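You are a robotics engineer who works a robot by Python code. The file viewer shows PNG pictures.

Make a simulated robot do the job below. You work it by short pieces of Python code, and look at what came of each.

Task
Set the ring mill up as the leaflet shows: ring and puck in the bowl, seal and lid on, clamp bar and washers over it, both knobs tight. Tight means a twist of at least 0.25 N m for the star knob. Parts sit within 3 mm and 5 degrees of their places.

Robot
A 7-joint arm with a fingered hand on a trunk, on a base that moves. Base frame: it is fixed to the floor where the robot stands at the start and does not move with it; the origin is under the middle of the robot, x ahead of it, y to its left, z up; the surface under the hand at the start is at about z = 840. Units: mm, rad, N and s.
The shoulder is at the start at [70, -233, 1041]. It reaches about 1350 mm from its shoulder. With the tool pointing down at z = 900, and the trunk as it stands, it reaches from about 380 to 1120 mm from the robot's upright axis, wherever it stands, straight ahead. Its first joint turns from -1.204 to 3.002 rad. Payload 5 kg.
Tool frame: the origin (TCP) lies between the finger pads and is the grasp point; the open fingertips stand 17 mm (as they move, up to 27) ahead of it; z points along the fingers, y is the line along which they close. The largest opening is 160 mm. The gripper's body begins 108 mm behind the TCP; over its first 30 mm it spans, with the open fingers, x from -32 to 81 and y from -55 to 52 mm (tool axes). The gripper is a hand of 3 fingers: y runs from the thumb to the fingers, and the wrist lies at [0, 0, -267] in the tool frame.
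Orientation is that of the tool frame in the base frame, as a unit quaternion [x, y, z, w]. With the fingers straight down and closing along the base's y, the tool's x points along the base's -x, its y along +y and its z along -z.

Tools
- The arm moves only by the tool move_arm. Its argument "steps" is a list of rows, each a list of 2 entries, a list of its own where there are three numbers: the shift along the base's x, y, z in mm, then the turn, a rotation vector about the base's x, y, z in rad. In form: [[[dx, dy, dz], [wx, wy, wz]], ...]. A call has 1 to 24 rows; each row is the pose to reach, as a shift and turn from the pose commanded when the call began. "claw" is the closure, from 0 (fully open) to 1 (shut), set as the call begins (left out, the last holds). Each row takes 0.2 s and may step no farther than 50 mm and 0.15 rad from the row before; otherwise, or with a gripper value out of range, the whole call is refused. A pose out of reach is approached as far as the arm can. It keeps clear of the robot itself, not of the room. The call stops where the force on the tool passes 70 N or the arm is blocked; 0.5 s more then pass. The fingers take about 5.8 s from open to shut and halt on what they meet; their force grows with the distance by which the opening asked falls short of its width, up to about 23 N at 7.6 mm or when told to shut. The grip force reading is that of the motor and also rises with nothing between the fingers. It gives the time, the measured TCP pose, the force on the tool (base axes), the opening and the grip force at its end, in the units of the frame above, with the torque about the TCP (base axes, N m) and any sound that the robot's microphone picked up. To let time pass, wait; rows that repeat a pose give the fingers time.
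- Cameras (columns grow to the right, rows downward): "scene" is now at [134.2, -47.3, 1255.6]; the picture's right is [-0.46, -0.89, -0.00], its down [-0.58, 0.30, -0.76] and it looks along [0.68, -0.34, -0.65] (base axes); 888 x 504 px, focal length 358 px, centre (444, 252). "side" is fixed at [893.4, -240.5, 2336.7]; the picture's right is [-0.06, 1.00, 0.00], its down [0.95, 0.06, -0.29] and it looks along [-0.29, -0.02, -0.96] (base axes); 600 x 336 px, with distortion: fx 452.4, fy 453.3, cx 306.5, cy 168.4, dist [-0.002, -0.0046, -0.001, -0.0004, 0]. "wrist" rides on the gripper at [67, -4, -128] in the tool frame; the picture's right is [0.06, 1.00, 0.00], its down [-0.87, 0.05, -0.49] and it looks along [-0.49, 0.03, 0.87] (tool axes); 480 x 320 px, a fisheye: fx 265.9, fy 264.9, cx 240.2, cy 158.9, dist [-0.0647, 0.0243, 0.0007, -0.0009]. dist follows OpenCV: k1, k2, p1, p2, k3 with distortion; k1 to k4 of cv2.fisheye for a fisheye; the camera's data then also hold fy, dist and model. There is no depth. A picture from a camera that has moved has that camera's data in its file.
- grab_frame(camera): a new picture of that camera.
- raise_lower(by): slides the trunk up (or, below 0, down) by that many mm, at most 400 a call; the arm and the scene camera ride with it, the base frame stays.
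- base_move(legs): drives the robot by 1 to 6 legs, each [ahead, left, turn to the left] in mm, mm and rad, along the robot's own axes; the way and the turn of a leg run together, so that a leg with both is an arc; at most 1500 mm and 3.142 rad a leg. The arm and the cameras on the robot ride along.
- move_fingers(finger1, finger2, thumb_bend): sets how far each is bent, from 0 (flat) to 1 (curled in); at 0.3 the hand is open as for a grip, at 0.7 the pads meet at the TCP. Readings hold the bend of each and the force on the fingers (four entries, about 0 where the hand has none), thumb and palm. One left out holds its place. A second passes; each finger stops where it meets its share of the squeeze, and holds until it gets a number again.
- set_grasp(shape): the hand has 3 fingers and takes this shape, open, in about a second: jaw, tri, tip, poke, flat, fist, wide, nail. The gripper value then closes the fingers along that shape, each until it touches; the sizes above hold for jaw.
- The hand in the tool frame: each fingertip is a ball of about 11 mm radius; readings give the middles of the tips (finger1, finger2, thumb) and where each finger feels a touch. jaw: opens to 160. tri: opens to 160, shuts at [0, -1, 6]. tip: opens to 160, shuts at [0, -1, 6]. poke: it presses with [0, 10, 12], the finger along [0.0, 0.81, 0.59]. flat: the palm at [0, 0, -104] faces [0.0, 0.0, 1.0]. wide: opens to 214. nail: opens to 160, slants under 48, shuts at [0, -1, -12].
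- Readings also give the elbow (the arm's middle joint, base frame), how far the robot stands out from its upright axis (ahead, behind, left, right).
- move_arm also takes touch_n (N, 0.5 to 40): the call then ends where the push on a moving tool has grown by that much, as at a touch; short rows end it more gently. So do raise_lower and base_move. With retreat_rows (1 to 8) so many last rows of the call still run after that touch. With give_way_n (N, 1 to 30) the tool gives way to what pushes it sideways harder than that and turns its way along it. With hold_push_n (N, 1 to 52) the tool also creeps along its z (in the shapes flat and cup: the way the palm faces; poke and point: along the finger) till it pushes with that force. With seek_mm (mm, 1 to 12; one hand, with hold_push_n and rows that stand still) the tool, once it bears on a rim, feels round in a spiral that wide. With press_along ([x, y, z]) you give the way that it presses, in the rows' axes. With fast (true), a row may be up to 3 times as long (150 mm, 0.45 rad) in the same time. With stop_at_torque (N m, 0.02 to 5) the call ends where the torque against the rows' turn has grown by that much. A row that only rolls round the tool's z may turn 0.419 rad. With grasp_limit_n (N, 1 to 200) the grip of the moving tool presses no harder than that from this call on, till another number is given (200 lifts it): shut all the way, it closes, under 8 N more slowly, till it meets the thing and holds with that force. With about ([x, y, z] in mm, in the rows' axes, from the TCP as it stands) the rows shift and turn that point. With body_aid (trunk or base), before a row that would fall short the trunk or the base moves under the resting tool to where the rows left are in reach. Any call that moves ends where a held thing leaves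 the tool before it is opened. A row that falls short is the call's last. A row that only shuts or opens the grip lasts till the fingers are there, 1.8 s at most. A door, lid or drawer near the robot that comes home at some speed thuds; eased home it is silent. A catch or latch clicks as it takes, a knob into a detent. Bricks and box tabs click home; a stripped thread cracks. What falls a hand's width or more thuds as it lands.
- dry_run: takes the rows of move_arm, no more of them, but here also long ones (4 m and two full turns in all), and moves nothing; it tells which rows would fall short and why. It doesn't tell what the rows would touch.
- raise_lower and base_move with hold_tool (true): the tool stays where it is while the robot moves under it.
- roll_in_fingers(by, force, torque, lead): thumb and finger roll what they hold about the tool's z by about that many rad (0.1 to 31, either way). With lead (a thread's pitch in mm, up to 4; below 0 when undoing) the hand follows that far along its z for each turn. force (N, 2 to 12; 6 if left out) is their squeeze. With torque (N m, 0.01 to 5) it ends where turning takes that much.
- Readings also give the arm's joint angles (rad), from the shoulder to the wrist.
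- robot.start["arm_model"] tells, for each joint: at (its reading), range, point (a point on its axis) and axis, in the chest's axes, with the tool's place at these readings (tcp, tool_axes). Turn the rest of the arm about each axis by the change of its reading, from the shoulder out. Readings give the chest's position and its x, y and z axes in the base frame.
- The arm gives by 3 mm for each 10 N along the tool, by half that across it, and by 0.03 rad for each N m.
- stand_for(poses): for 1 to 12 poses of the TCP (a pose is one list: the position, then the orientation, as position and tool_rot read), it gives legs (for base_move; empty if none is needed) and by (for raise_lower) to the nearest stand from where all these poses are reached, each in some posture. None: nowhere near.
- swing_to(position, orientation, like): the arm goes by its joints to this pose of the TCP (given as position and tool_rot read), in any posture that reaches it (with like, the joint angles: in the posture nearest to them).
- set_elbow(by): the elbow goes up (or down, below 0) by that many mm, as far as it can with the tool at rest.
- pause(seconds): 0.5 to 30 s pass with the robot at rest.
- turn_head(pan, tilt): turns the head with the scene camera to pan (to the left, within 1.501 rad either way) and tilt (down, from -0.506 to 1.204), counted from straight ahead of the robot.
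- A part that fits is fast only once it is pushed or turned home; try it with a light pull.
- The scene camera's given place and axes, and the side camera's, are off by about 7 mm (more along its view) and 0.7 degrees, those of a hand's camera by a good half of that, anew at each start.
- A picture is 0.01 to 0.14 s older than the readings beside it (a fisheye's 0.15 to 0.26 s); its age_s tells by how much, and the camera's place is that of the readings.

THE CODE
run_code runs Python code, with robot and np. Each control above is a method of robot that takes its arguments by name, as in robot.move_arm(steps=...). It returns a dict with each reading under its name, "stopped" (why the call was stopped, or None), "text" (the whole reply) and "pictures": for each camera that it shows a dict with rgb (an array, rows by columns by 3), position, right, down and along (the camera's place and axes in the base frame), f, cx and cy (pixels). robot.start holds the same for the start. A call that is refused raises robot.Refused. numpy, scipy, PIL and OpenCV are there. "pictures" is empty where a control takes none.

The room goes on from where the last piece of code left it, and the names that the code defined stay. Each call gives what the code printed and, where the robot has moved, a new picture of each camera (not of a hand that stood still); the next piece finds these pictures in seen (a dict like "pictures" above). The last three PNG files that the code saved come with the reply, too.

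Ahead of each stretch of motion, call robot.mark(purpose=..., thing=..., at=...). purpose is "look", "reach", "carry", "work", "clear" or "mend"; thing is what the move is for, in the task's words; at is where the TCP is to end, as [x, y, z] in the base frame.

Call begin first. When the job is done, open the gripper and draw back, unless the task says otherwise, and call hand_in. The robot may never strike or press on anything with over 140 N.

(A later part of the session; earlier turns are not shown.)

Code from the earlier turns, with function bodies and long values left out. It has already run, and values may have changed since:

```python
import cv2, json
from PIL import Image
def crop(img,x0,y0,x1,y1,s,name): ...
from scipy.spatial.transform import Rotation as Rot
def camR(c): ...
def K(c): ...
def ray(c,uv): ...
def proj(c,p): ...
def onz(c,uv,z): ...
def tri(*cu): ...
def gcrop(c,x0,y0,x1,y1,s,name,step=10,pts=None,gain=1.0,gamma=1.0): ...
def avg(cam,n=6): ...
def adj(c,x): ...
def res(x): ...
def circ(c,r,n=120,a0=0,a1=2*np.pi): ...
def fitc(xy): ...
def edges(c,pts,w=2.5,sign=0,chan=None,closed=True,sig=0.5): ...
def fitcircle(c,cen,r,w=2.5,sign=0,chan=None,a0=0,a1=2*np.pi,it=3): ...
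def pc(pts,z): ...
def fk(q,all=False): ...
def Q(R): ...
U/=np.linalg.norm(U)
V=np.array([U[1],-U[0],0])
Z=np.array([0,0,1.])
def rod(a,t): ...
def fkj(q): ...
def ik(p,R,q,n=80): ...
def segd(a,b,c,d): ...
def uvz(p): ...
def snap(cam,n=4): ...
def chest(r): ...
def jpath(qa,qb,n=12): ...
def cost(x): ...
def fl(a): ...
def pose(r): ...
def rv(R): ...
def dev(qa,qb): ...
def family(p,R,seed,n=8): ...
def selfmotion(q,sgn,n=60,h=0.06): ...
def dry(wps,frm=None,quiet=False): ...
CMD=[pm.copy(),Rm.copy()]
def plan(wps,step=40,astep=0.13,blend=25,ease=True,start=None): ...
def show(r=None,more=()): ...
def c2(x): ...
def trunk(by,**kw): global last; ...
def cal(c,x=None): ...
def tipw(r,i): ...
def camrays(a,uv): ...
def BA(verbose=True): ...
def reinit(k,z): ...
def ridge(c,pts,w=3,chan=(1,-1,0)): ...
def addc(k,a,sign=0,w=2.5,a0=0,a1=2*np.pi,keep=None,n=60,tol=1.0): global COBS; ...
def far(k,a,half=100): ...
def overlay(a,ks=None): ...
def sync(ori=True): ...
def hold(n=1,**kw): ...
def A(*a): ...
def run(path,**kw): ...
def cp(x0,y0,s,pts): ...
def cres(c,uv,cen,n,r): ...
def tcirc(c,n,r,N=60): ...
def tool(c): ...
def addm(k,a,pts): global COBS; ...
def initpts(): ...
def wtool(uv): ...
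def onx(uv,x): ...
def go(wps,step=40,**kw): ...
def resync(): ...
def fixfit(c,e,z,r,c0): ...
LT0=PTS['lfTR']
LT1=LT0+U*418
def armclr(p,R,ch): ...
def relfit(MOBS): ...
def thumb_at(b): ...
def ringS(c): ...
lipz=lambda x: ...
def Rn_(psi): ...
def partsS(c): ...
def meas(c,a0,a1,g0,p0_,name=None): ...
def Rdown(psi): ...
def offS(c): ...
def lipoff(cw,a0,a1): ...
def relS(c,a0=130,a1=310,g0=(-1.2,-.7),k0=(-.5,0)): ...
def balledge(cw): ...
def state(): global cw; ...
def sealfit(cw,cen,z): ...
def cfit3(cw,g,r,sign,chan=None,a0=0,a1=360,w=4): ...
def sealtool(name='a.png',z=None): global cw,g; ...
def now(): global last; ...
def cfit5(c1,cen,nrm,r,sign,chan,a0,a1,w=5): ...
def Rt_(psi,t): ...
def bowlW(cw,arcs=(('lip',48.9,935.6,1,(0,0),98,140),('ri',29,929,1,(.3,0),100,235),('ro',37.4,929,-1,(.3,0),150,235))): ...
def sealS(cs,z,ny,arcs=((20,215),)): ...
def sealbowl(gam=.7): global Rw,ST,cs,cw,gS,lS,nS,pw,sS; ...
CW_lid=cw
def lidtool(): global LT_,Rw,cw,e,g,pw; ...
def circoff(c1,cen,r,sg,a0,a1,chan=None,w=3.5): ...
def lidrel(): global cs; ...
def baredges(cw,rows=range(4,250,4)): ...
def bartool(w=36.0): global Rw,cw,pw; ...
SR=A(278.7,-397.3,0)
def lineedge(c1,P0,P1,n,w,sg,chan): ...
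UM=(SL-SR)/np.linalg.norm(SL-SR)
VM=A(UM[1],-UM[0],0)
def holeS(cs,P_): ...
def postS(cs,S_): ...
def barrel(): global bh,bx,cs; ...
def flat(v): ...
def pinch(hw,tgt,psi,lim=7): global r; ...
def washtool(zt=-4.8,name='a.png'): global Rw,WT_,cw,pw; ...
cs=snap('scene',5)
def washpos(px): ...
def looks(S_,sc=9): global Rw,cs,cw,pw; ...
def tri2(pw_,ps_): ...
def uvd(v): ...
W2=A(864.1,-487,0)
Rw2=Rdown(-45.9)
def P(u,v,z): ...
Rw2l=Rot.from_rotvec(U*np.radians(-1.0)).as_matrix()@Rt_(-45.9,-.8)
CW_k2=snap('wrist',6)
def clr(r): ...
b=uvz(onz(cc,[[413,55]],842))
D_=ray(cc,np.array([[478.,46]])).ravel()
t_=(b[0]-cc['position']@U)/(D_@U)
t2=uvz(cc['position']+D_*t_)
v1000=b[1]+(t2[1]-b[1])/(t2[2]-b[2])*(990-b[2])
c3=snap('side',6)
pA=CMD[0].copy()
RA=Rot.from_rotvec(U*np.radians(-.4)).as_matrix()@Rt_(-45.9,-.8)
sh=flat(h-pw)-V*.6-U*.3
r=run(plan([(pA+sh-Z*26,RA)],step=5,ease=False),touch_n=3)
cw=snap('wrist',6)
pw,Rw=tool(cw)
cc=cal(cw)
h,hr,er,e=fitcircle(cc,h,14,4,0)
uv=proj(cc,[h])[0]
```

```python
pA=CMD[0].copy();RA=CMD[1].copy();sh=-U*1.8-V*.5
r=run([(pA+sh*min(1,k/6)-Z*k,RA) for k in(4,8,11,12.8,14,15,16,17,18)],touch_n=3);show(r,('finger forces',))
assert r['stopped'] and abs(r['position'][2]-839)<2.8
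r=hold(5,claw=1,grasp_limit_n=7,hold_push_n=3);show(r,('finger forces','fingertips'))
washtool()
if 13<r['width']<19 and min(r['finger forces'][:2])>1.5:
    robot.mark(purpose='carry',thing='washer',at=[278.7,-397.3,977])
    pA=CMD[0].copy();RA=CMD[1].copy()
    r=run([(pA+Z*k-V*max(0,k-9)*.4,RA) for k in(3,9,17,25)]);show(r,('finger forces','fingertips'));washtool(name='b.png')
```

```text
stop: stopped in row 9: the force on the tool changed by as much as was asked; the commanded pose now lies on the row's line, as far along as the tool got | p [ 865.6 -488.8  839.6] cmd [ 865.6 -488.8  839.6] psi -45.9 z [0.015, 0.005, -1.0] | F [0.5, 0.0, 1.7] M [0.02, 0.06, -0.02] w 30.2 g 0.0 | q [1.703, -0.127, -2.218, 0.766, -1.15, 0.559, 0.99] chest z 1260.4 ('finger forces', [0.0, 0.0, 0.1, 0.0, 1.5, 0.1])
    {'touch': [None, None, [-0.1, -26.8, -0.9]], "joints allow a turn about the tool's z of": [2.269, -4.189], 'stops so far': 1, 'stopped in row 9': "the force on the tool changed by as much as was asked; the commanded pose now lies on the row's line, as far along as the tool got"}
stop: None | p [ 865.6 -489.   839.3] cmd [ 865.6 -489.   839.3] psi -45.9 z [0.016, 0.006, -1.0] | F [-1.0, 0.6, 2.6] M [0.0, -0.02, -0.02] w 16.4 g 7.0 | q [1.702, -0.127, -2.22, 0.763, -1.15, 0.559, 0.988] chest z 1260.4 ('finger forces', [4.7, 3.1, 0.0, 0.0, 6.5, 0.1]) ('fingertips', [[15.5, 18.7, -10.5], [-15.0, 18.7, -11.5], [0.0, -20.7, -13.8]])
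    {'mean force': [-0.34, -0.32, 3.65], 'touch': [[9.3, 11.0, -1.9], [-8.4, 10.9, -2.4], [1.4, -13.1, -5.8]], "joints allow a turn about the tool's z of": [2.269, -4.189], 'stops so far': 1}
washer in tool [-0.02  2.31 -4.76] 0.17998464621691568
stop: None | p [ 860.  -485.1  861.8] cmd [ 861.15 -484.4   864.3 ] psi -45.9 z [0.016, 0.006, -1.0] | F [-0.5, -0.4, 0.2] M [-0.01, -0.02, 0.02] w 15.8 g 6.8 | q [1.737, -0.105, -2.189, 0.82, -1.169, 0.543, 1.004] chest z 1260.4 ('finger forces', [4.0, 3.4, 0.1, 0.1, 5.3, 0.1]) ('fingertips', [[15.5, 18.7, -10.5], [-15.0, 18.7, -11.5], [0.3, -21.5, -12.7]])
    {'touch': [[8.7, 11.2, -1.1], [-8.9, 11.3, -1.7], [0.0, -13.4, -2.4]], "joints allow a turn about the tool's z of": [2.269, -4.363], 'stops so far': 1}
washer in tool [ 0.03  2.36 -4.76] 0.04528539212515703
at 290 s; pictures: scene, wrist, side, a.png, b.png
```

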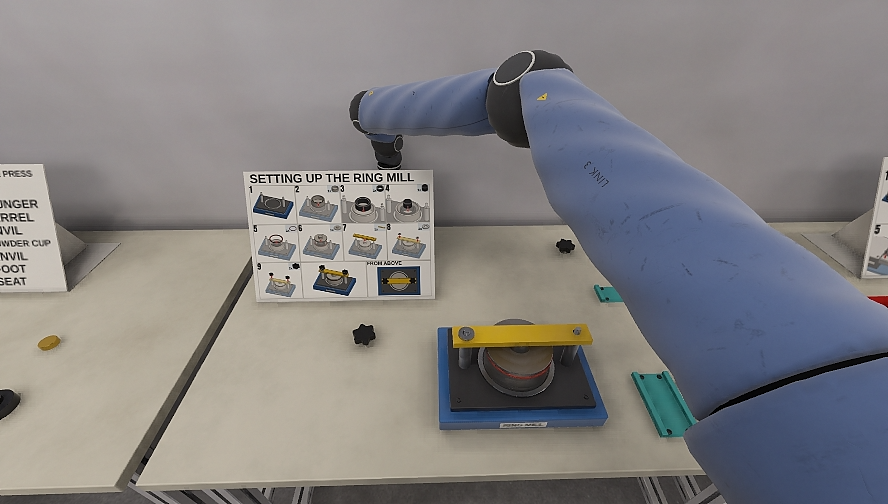

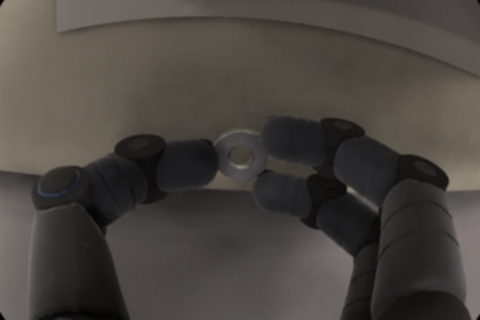

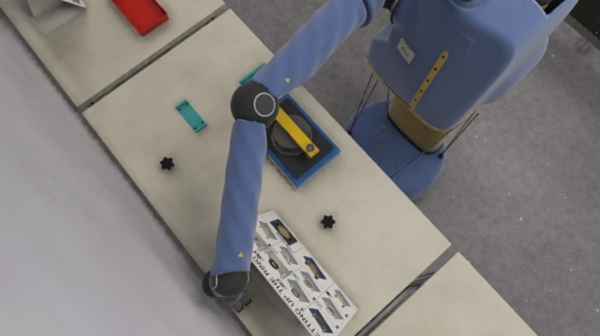

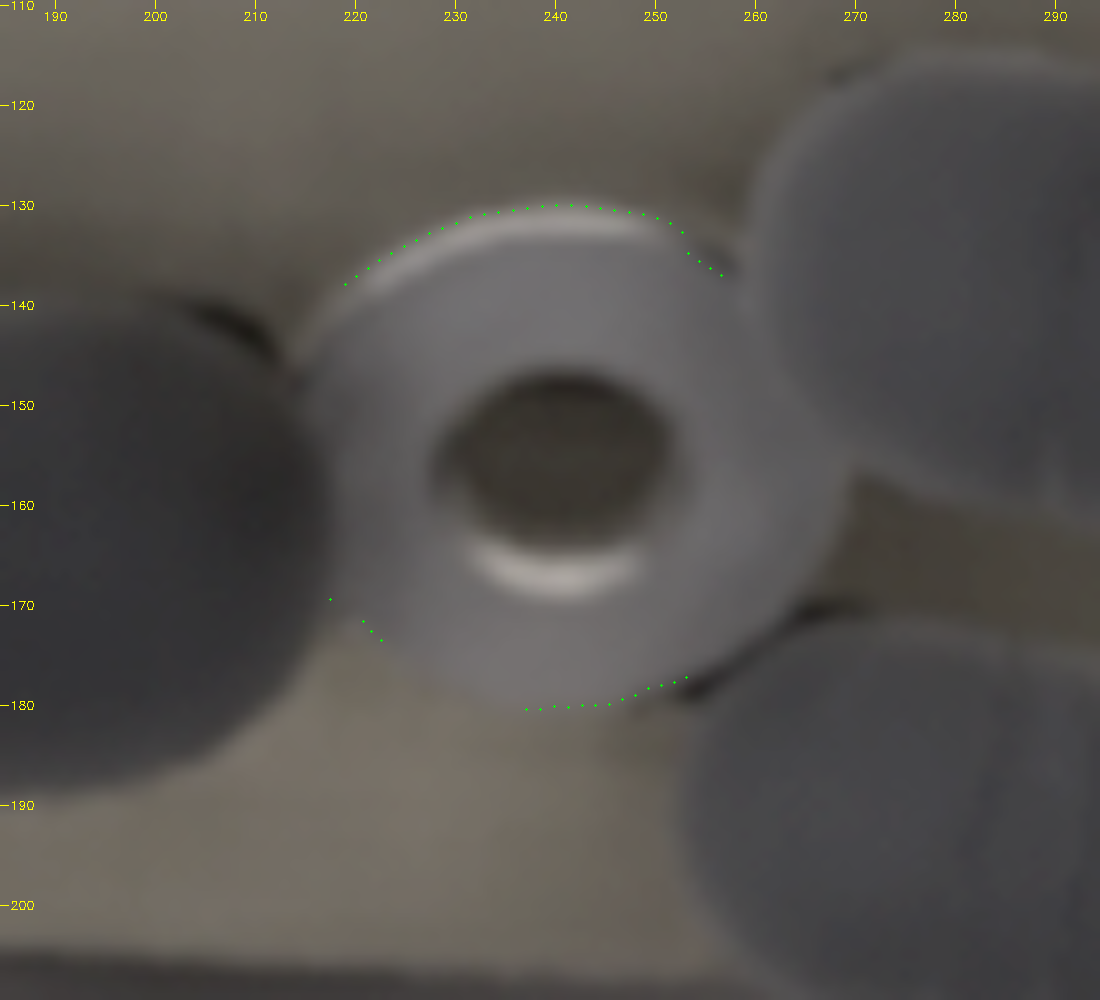

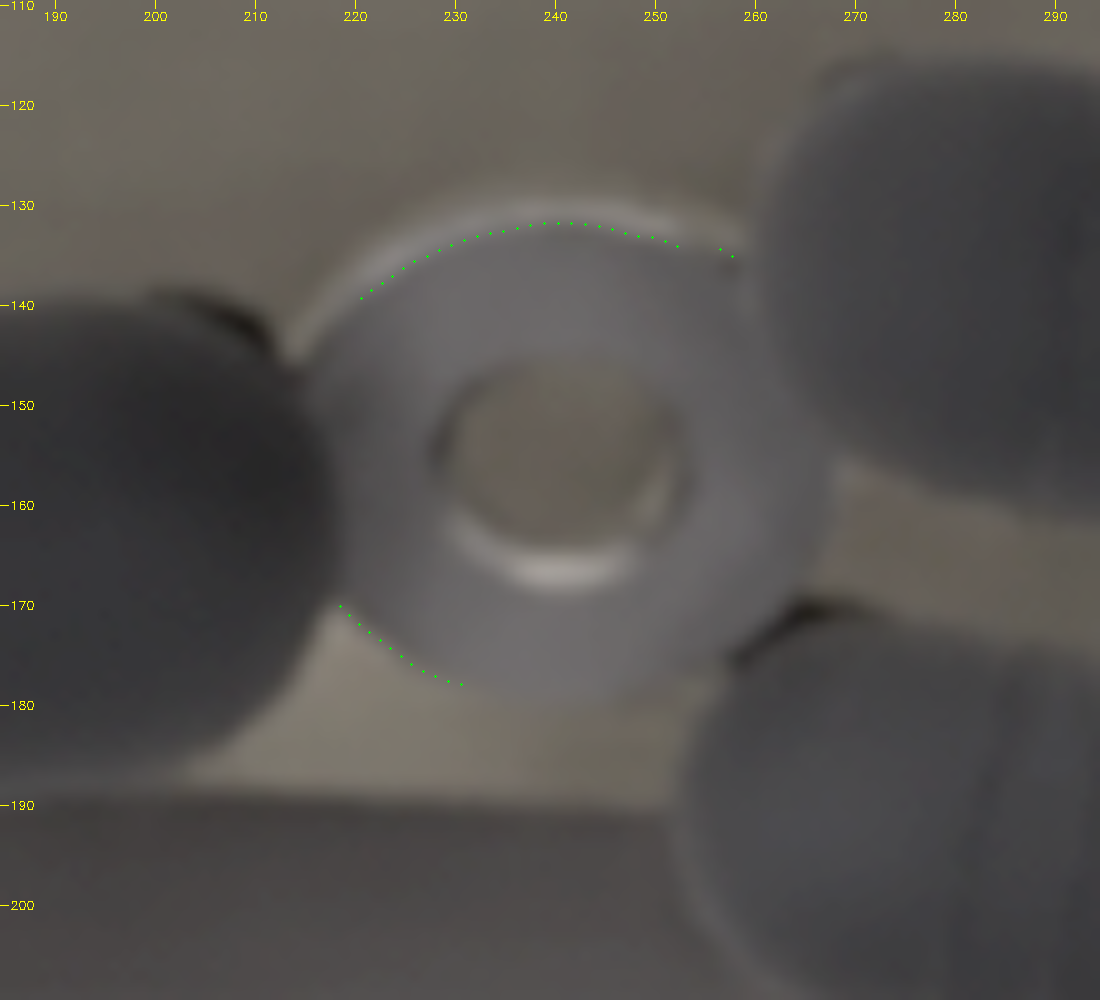

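```python
RA=CMD[1].copy();Rq=Rt_(-45.9,-.5)
r=go([(P(235,940,884),RA),(P(120,934,893),Rq),(P(30,925,912),Rq),(P(5,800,965),Rq)],step=30,blend=20);show(r,('elbow','finger forces'))
assert not r['stopped'] and r['width']>13
r=trunk(-219,hold_tool=True);show(r,('elbow',))
WT_=A(0.3,1.8,-5.0);Rp=Rt_(-55,-.5);pe=SR+Z*1005-Rp@WT_
resync();path=plan([(pe+V*150+U*25+Z*22,Rt_(-52,-.5)),(pe+V*14+Z*16,Rp),(pe,Rp)],step=34,blend=20)
assert dry(path).startswith('every')
r=run(path);show(r,('finger forces','elbow'))
looks(SR)
```

```text
stop: None | p [ 558.7 -570.6  966. ] cmd [ 560.41 -570.94  965.  ] psi -46.4 z [0.006, 0.004, -1.0] | F [-0.2, -0.4, 0.6] M [-0.01, 0.0, 0.02] w 15.4 g 7.1 | q [2.0, 0.499, -2.124, 1.635, -1.203, 0.347, 1.117] chest z 1260.4 ('elbow', [139.7, -572.0, 1455.9]) ('finger forces', [4.5, 3.7, 0.0, 0.0, 5.7, 0.0])
    {'touch': [[8.4, 10.6, -2.0], [-9.0, 10.3, -1.9], [-0.5, -14.0, -3.5]], "joints allow a turn about the tool's z of": [1.92, -4.189], 'stops so far': 1}
stop: None | p [ 558.1 -571.8  966.8] cmd [ 560.41 -570.94  965.  ] psi -46.4 z [0.006, 0.004, -1.0] | F [0.1, -0.1, -0.6] M [0.06, 0.03, 0.01] w 15.4 g 7.1 | q [2.241, 0.454, -2.094, 1.527, -1.401, 0.597, 0.988] chest z 1042.6 ('elbow', [120.0, -517.0, 1351.5])
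    {'touch': [[9.1, 11.1, -2.0], [-8.3, 10.1, -1.4], [-0.2, -13.7, -2.6]], 'stops so far': 1}
every row is in reach
stop: None | p [ 276.8 -398.7  999.7] cmd [ 277.43 -398.55  999.98] psi -54.6 z [0.01, 0.006, -1.0] | F [0.6, -0.3, -0.2] M [0.03, -0.02, 0.03] w 15.9 g 6.8 | q [2.669, 0.827, -2.136, 2.309, -1.325, 0.71, 1.531] chest z 1041.5 ('finger forces', [4.9, 3.6, 0.0, 0.0, 6.1, 0.0]) ('elbow', [-156.0, -486.6, 1392.0])
    {'touch': [[9.3, 10.6, -1.5], [-9.4, 10.5, -1.6], [1.0, -14.4, -3.9]], "joints allow a turn about the tool's z of": [1.396, -4.538], 'stops so far': 1}
at 301 s; pictures: scene, wrist, side, b.png, a.png
```

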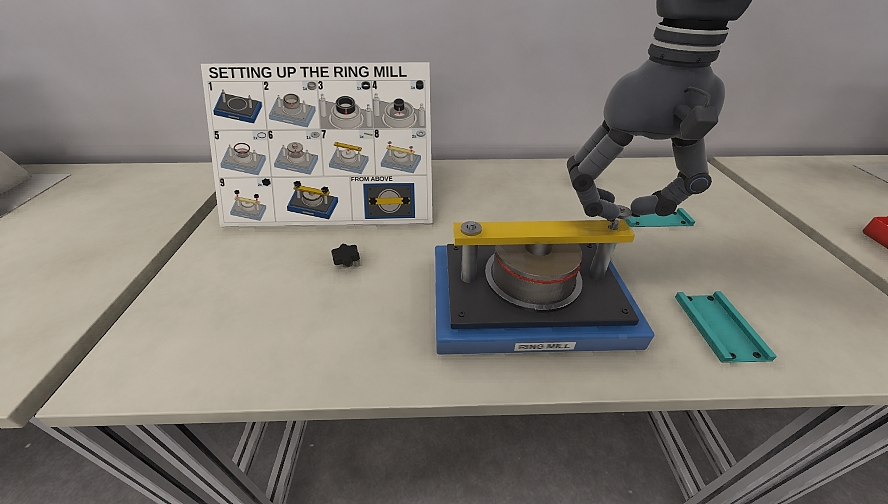

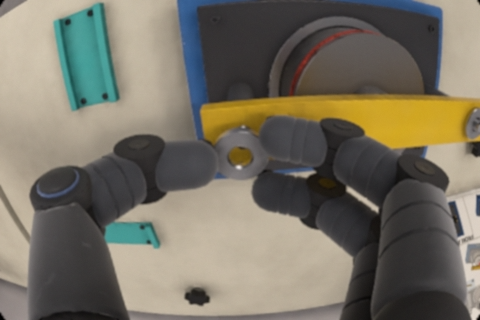

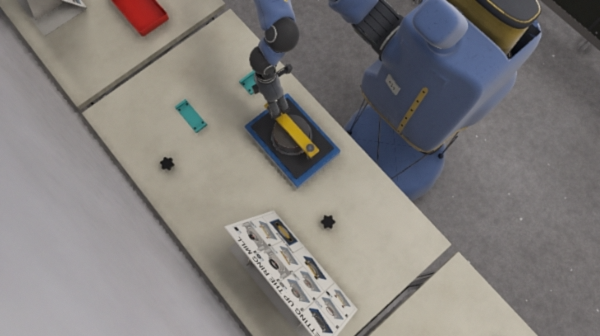

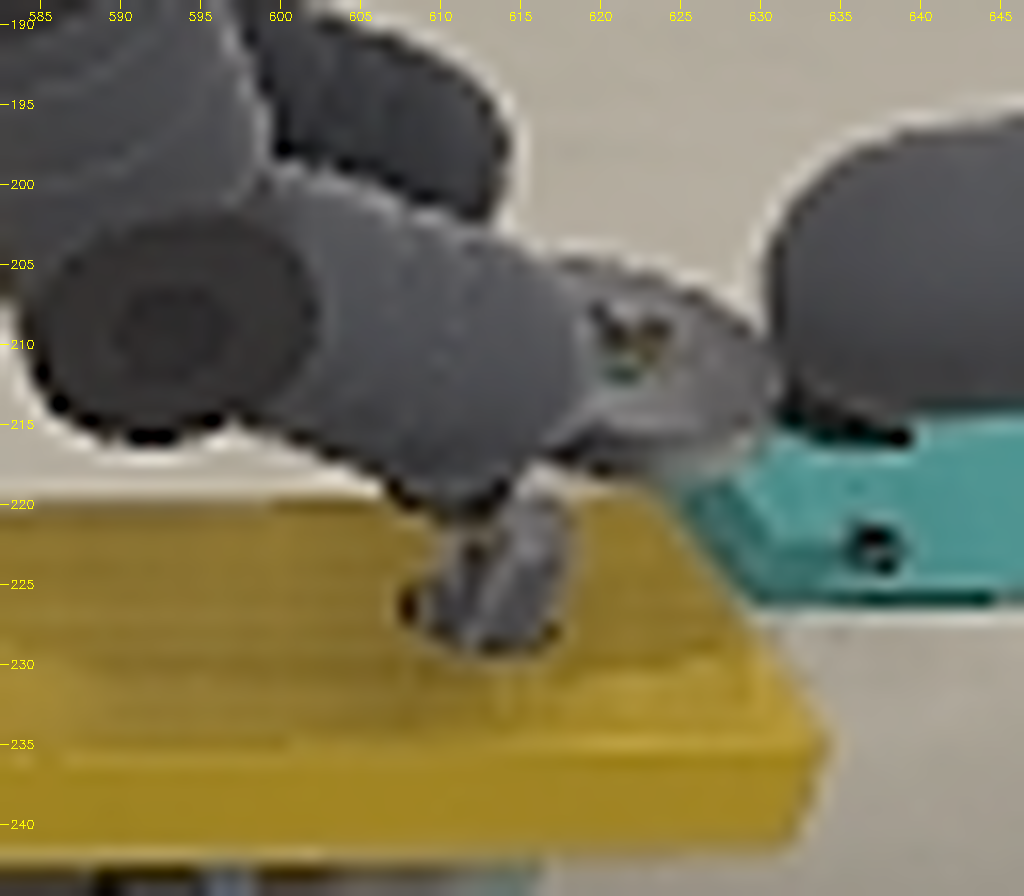

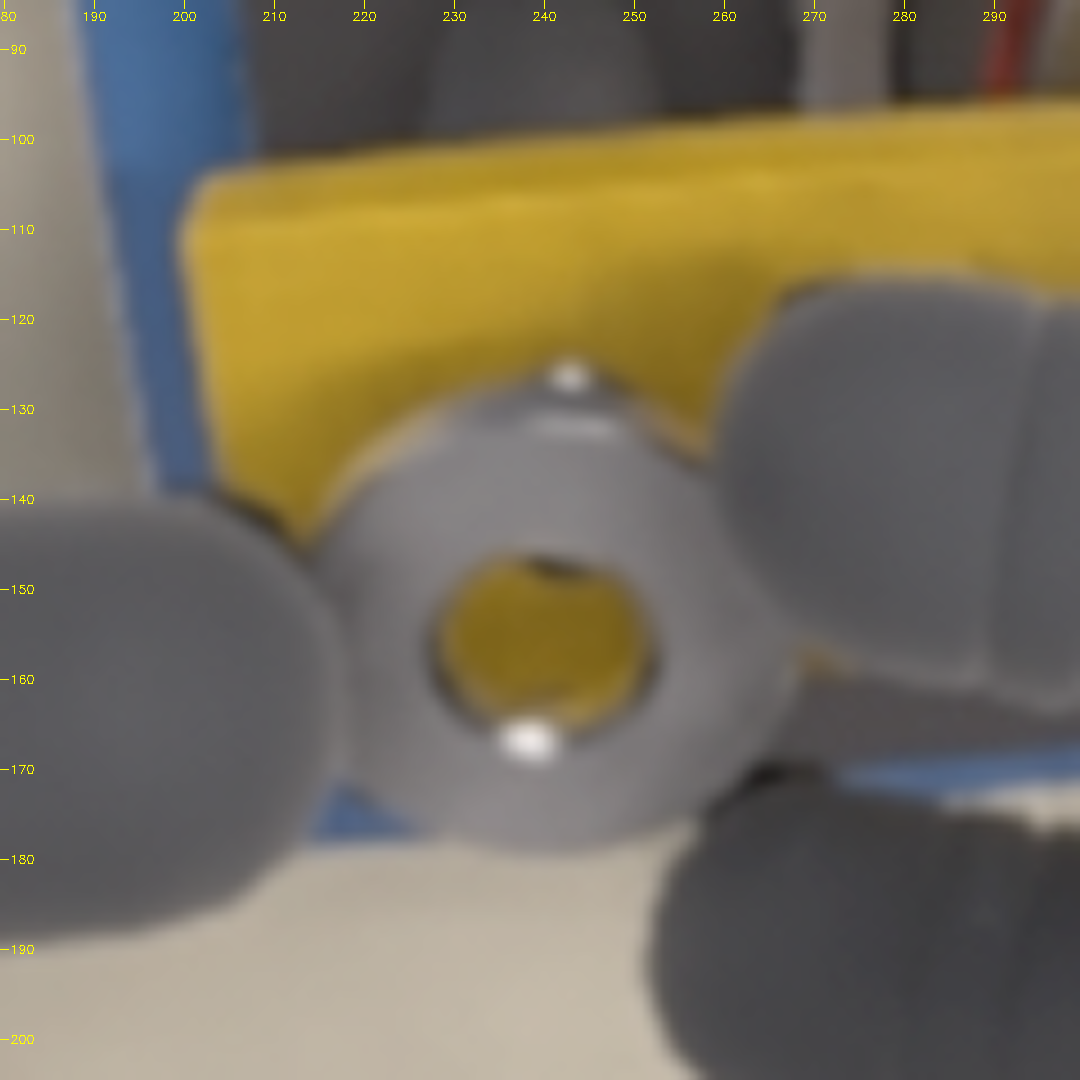

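```python
w1,w2=tri2((239.8,156.4),(620.5,210.2));s1,s2=tri2((242.3,133),(613.2,226.8));t1,t2=tri2((241.7,141.8),(614.8,221))
print('rel',uvd(w1-s1),uvd(w2-s2),uvd(w1-t1),'tool',Rw.T@(w1-pw))
cc=cal(cw);wz=onz(cc,[[239.8,156.4]],pw[2]+4.6);print(uvd(wz-onz(cc,[[242.3,133]],978.5)),uvd(wz-onz(cc,[[241.7,141.8]],988.5)))
rel=uvd(wz-onz(cc,[[241.7,141.8]],988.5))*.5+uvd(w1-t1)*.5
pA=CMD[0].copy();RA=CMD[1].copy();sh=-UM*rel[0]-VM*rel[1];print(rel)
assert np.linalg.norm(sh)<4
r=run([(pA+sh*.6-Z*4,RA),(pA+sh-Z*8,RA),(pA+sh-Z*10.5,RA)]);show(r,('finger forces',))
looks(SR)
```

```text
rel [-1.8   0.9  25.71] [-1.94  0.76 25.64] [-1.16 -0.82 17.77] tool [ 0.57  1.48 -5.64]
[-1.82  1.11 25.49] [-1.24  0.36 15.49]
[-1.2  -0.23 16.63]
stop: None | p [ 279.3 -398.3  989.5] cmd [ 278.45 -397.88  989.48] psi -54.6 z [0.01, 0.006, -1.0] | F [-0.5, -0.2, -0.1] M [0.0, -0.03, -0.01] w 15.9 g 7.0 | q [2.649, 0.826, -2.135, 2.32, -1.312, 0.689, 1.546] chest z 1041.5 ('finger forces', [5.0, 3.7, 0.0, 0.0, 6.0, 0.0])
    {'touch': [[8.2, 10.4, -1.7], [-9.2, 9.8, -1.5], [-0.2, -13.8, -3.0]], "joints allow a turn about the tool's z of": [1.396, -4.538], 'stops so far': 1}
at 302 s; pictures: scene, wrist, side, b.png, a.png
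```

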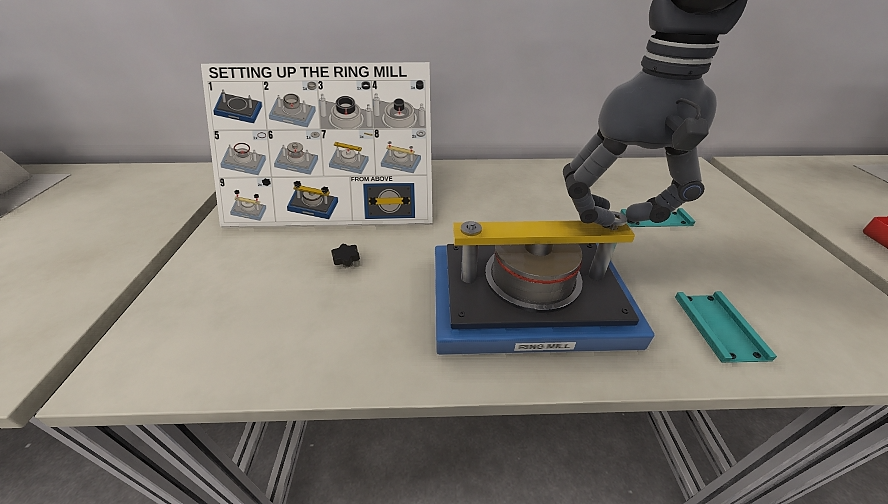

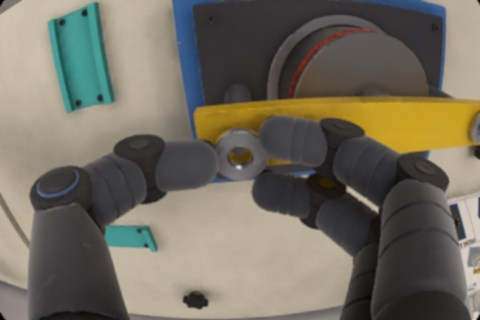

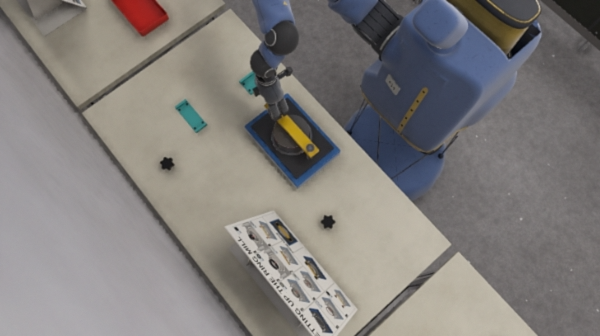

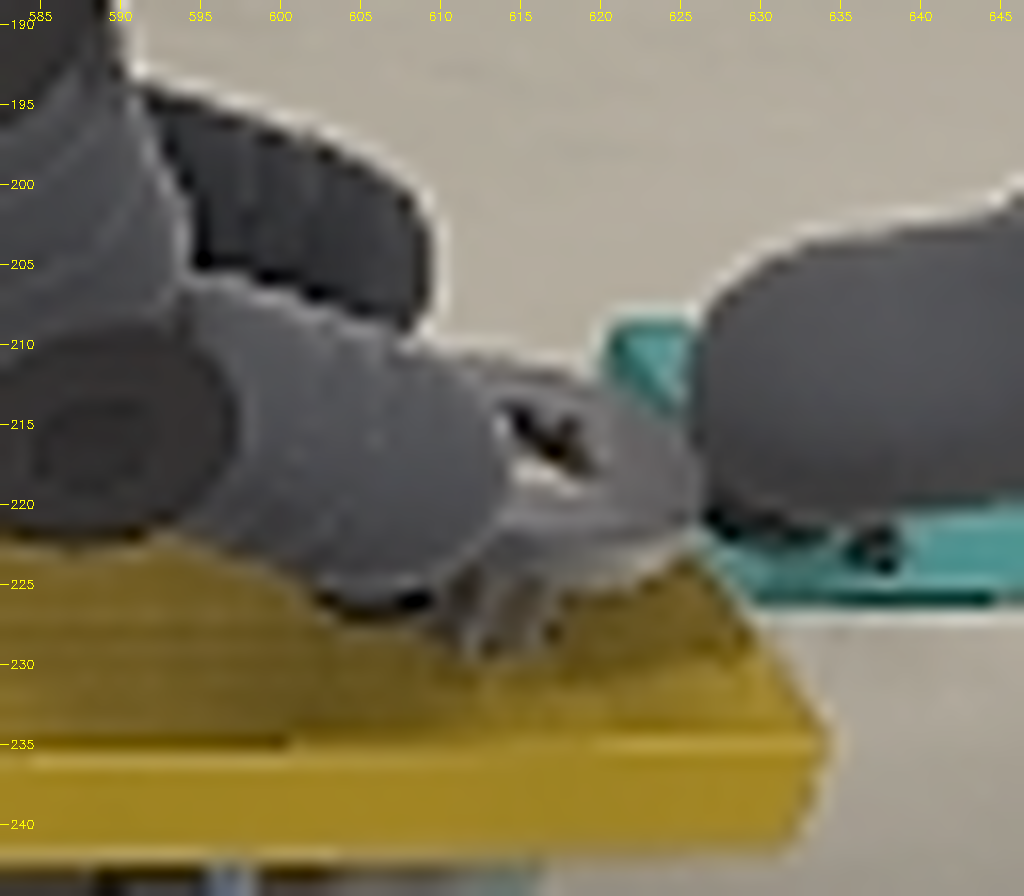

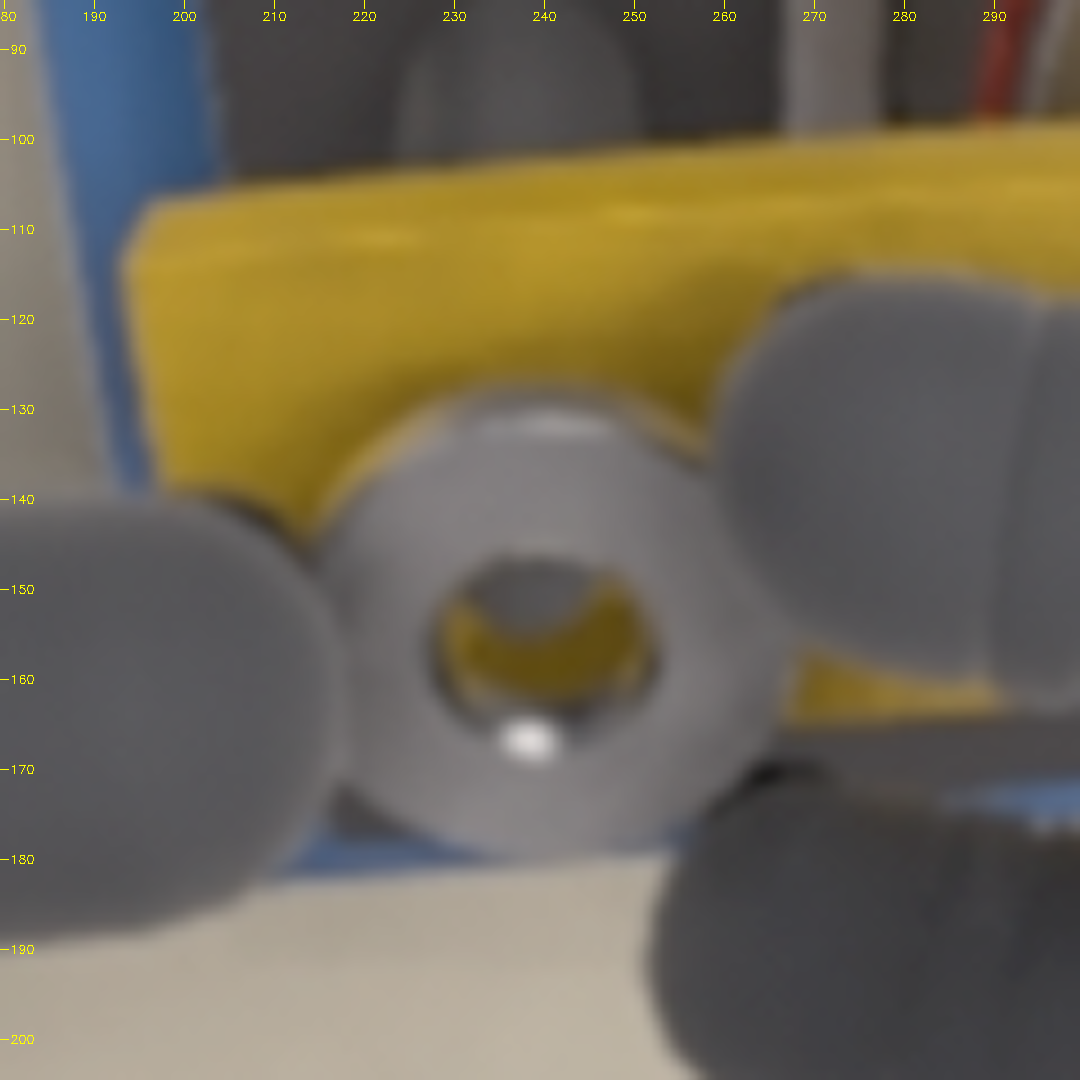

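```python
pA=CMD[0].copy();RA=CMD[1].copy();sh=-UM*.5-VM*.9
r=run([(pA+sh-Z*k,RA) for k in(.8,2.0,3.3,4.8,6.6,8.6,10.4,11.8,12.8)],touch_n=2.6);show(r,('finger forces',))
looks(SR)
```

```text
stop: stopped in row 8: the force on the tool changed by as much as was asked; the commanded pose now lies on the row's line, as far along as the tool got | p [ 277.6 -397.   980.5] cmd [ 277.6 -397.   980.5] psi -54.6 z [0.01, 0.006, -1.0] | F [0.4, -0.3, 0.0] M [0.01, -0.01, -0.02] w 16.0 g 7.2 | q [2.637, 0.833, -2.135, 2.332, -1.307, 0.674, 1.557] chest z 1041.5 ('finger forces', [4.8, 3.6, 0.0, 0.0, 5.9, 0.0])
    {'touch': [[9.7, 10.3, -2.0], [-9.0, 10.8, -2.2], [0.1, -14.1, -3.1]], "joints allow a turn about the tool's z of": [1.396, -4.538], 'stops so far': 1, 'stopped in row 8': "the force on the tool changed by as much as was asked; the commanded pose now lies on the row's line, as far along as the tool got"}
at 304 s; pictures: scene, wrist, side, b.png, a.png
```

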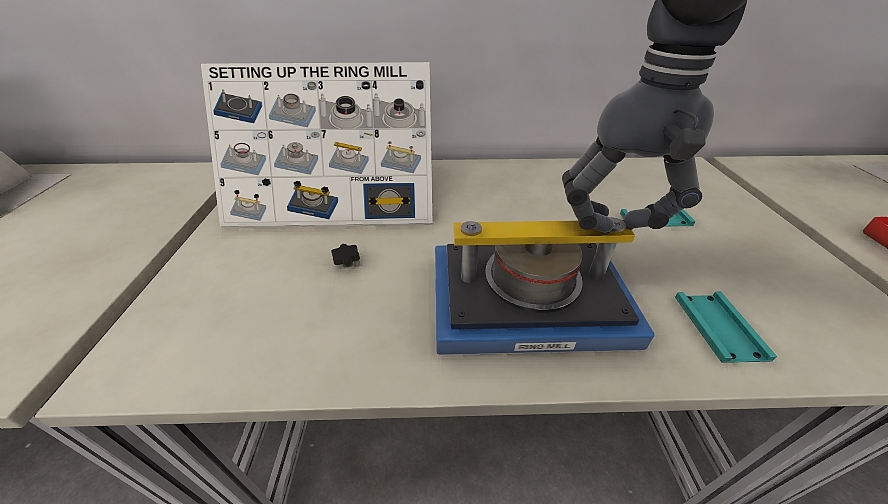

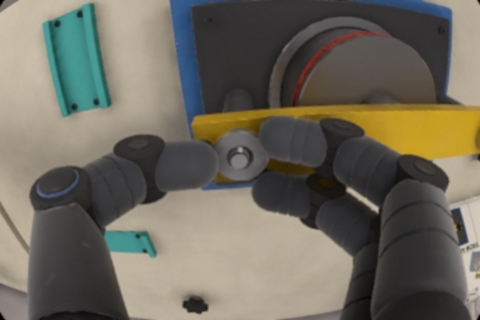

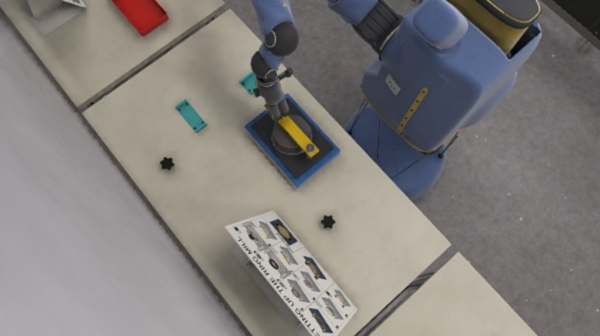

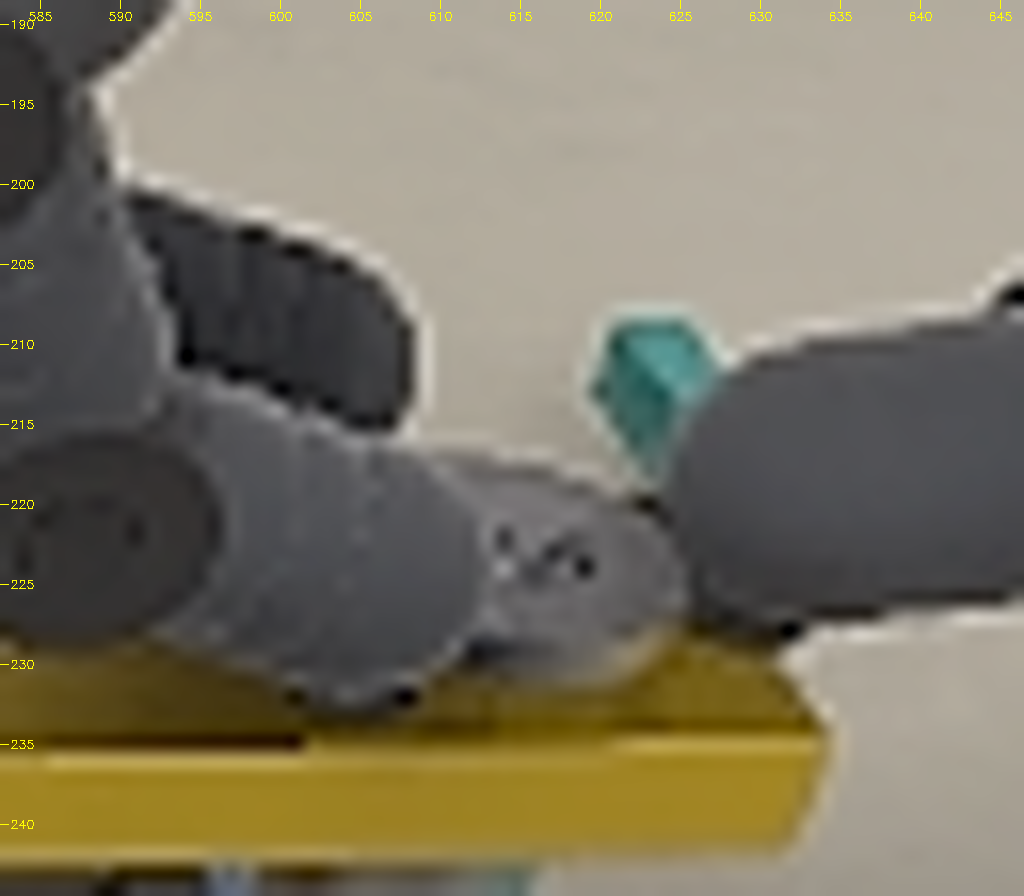

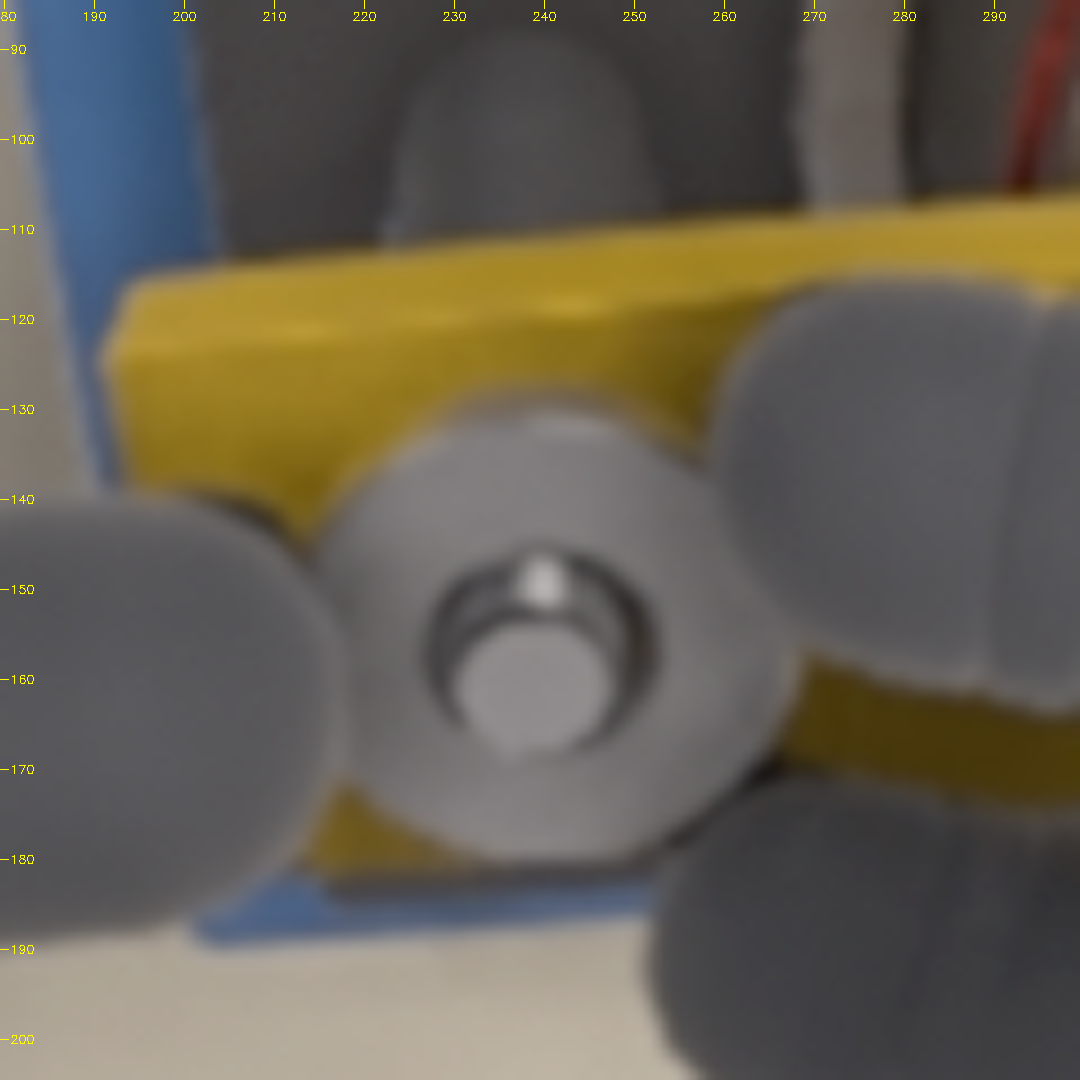

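```python
pA=CMD[0].copy();RA=CMD[1].copy()
r=run([(pA-Z*2.2,RA)]);show(r)
robot.mark(purpose='clear',thing='washer',at=[277.6,-397,1010])
r=hold(1,claw=.81);show(r,('finger forces',))
assert r['width']>20
r=run([(pA+Z*k,RA) for k in(3,14,28)]);show(r,('finger forces',))
looks(SR)
Image.fromarray(np.hstack([cv2.resize((255*(x/255.)**.5).astype(np.uint8),(420,420),interpolation=cv2.INTER_CUBIC) for x in(cs['rgb'][235:275,325:365],CW_lid['rgb'][200:265,117:182],CW_k2['rgb'][120:180,13:73])])).save('c.png')
```

```text
stop: None | p [ 277.  -397.   977.5] cmd [ 277.6 -397.   978.3] psi -54.6 z [0.01, 0.006, -1.0] | F [0.5, -0.3, -0.7] M [0.0, -0.04, 0.01] w 16.0 g 7.4 | q [2.632, 0.834, -2.135, 2.334, -1.306, 0.67, 1.559] chest z 1041.5
    {'touch': [[9.0, 10.7, -1.7], [-9.7, 10.4, -1.7], [0.2, -13.8, -3.6]], "joints allow a turn about the tool's z of": [1.396, -4.538], 'stops so far': 1}
stop: None | p [ 277.  -396.9  977.9] cmd [ 277.6 -397.   978.3] psi -54.6 z [0.01, 0.006, -1.0] | F [0.0, -0.1, 0.4] M [-0.02, -0.01, 0.0] w 28.3 g 0.1 | q [2.634, 0.834, -2.135, 2.334, -1.307, 0.67, 1.559] chest z 1041.5 ('finger forces', [0.1, 0.1, 0.1, 0.0, 0.0, 0.0])
    {'mean force': [-0.2, -0.11, -0.1], "joints allow a turn about the tool's z of": [1.396, -4.538], 'stops so far': 1}
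stop: None | p [ 278.2 -397.1 1009.5] cmd [ 277.6 -397.  1008.5] psi -54.6 z [0.012, 0.005, -1.0] | F [-0.1, 0.3, -0.3] M [0.04, 0.0, 0.02] w 28.2 g 0.0 | q [2.665, 0.827, -2.112, 2.3, -1.346, 0.724, 1.525] chest z 1041.5 ('finger forces', [0.0, 0.0, 0.0, 0.1, 0.1, 0.0])
    {"joints allow a turn about the tool's z of": [1.396, -4.538], 'stops so far': 1}
at 306 s; pictures: scene, wrist, side, b.png, a.png, c.png
```

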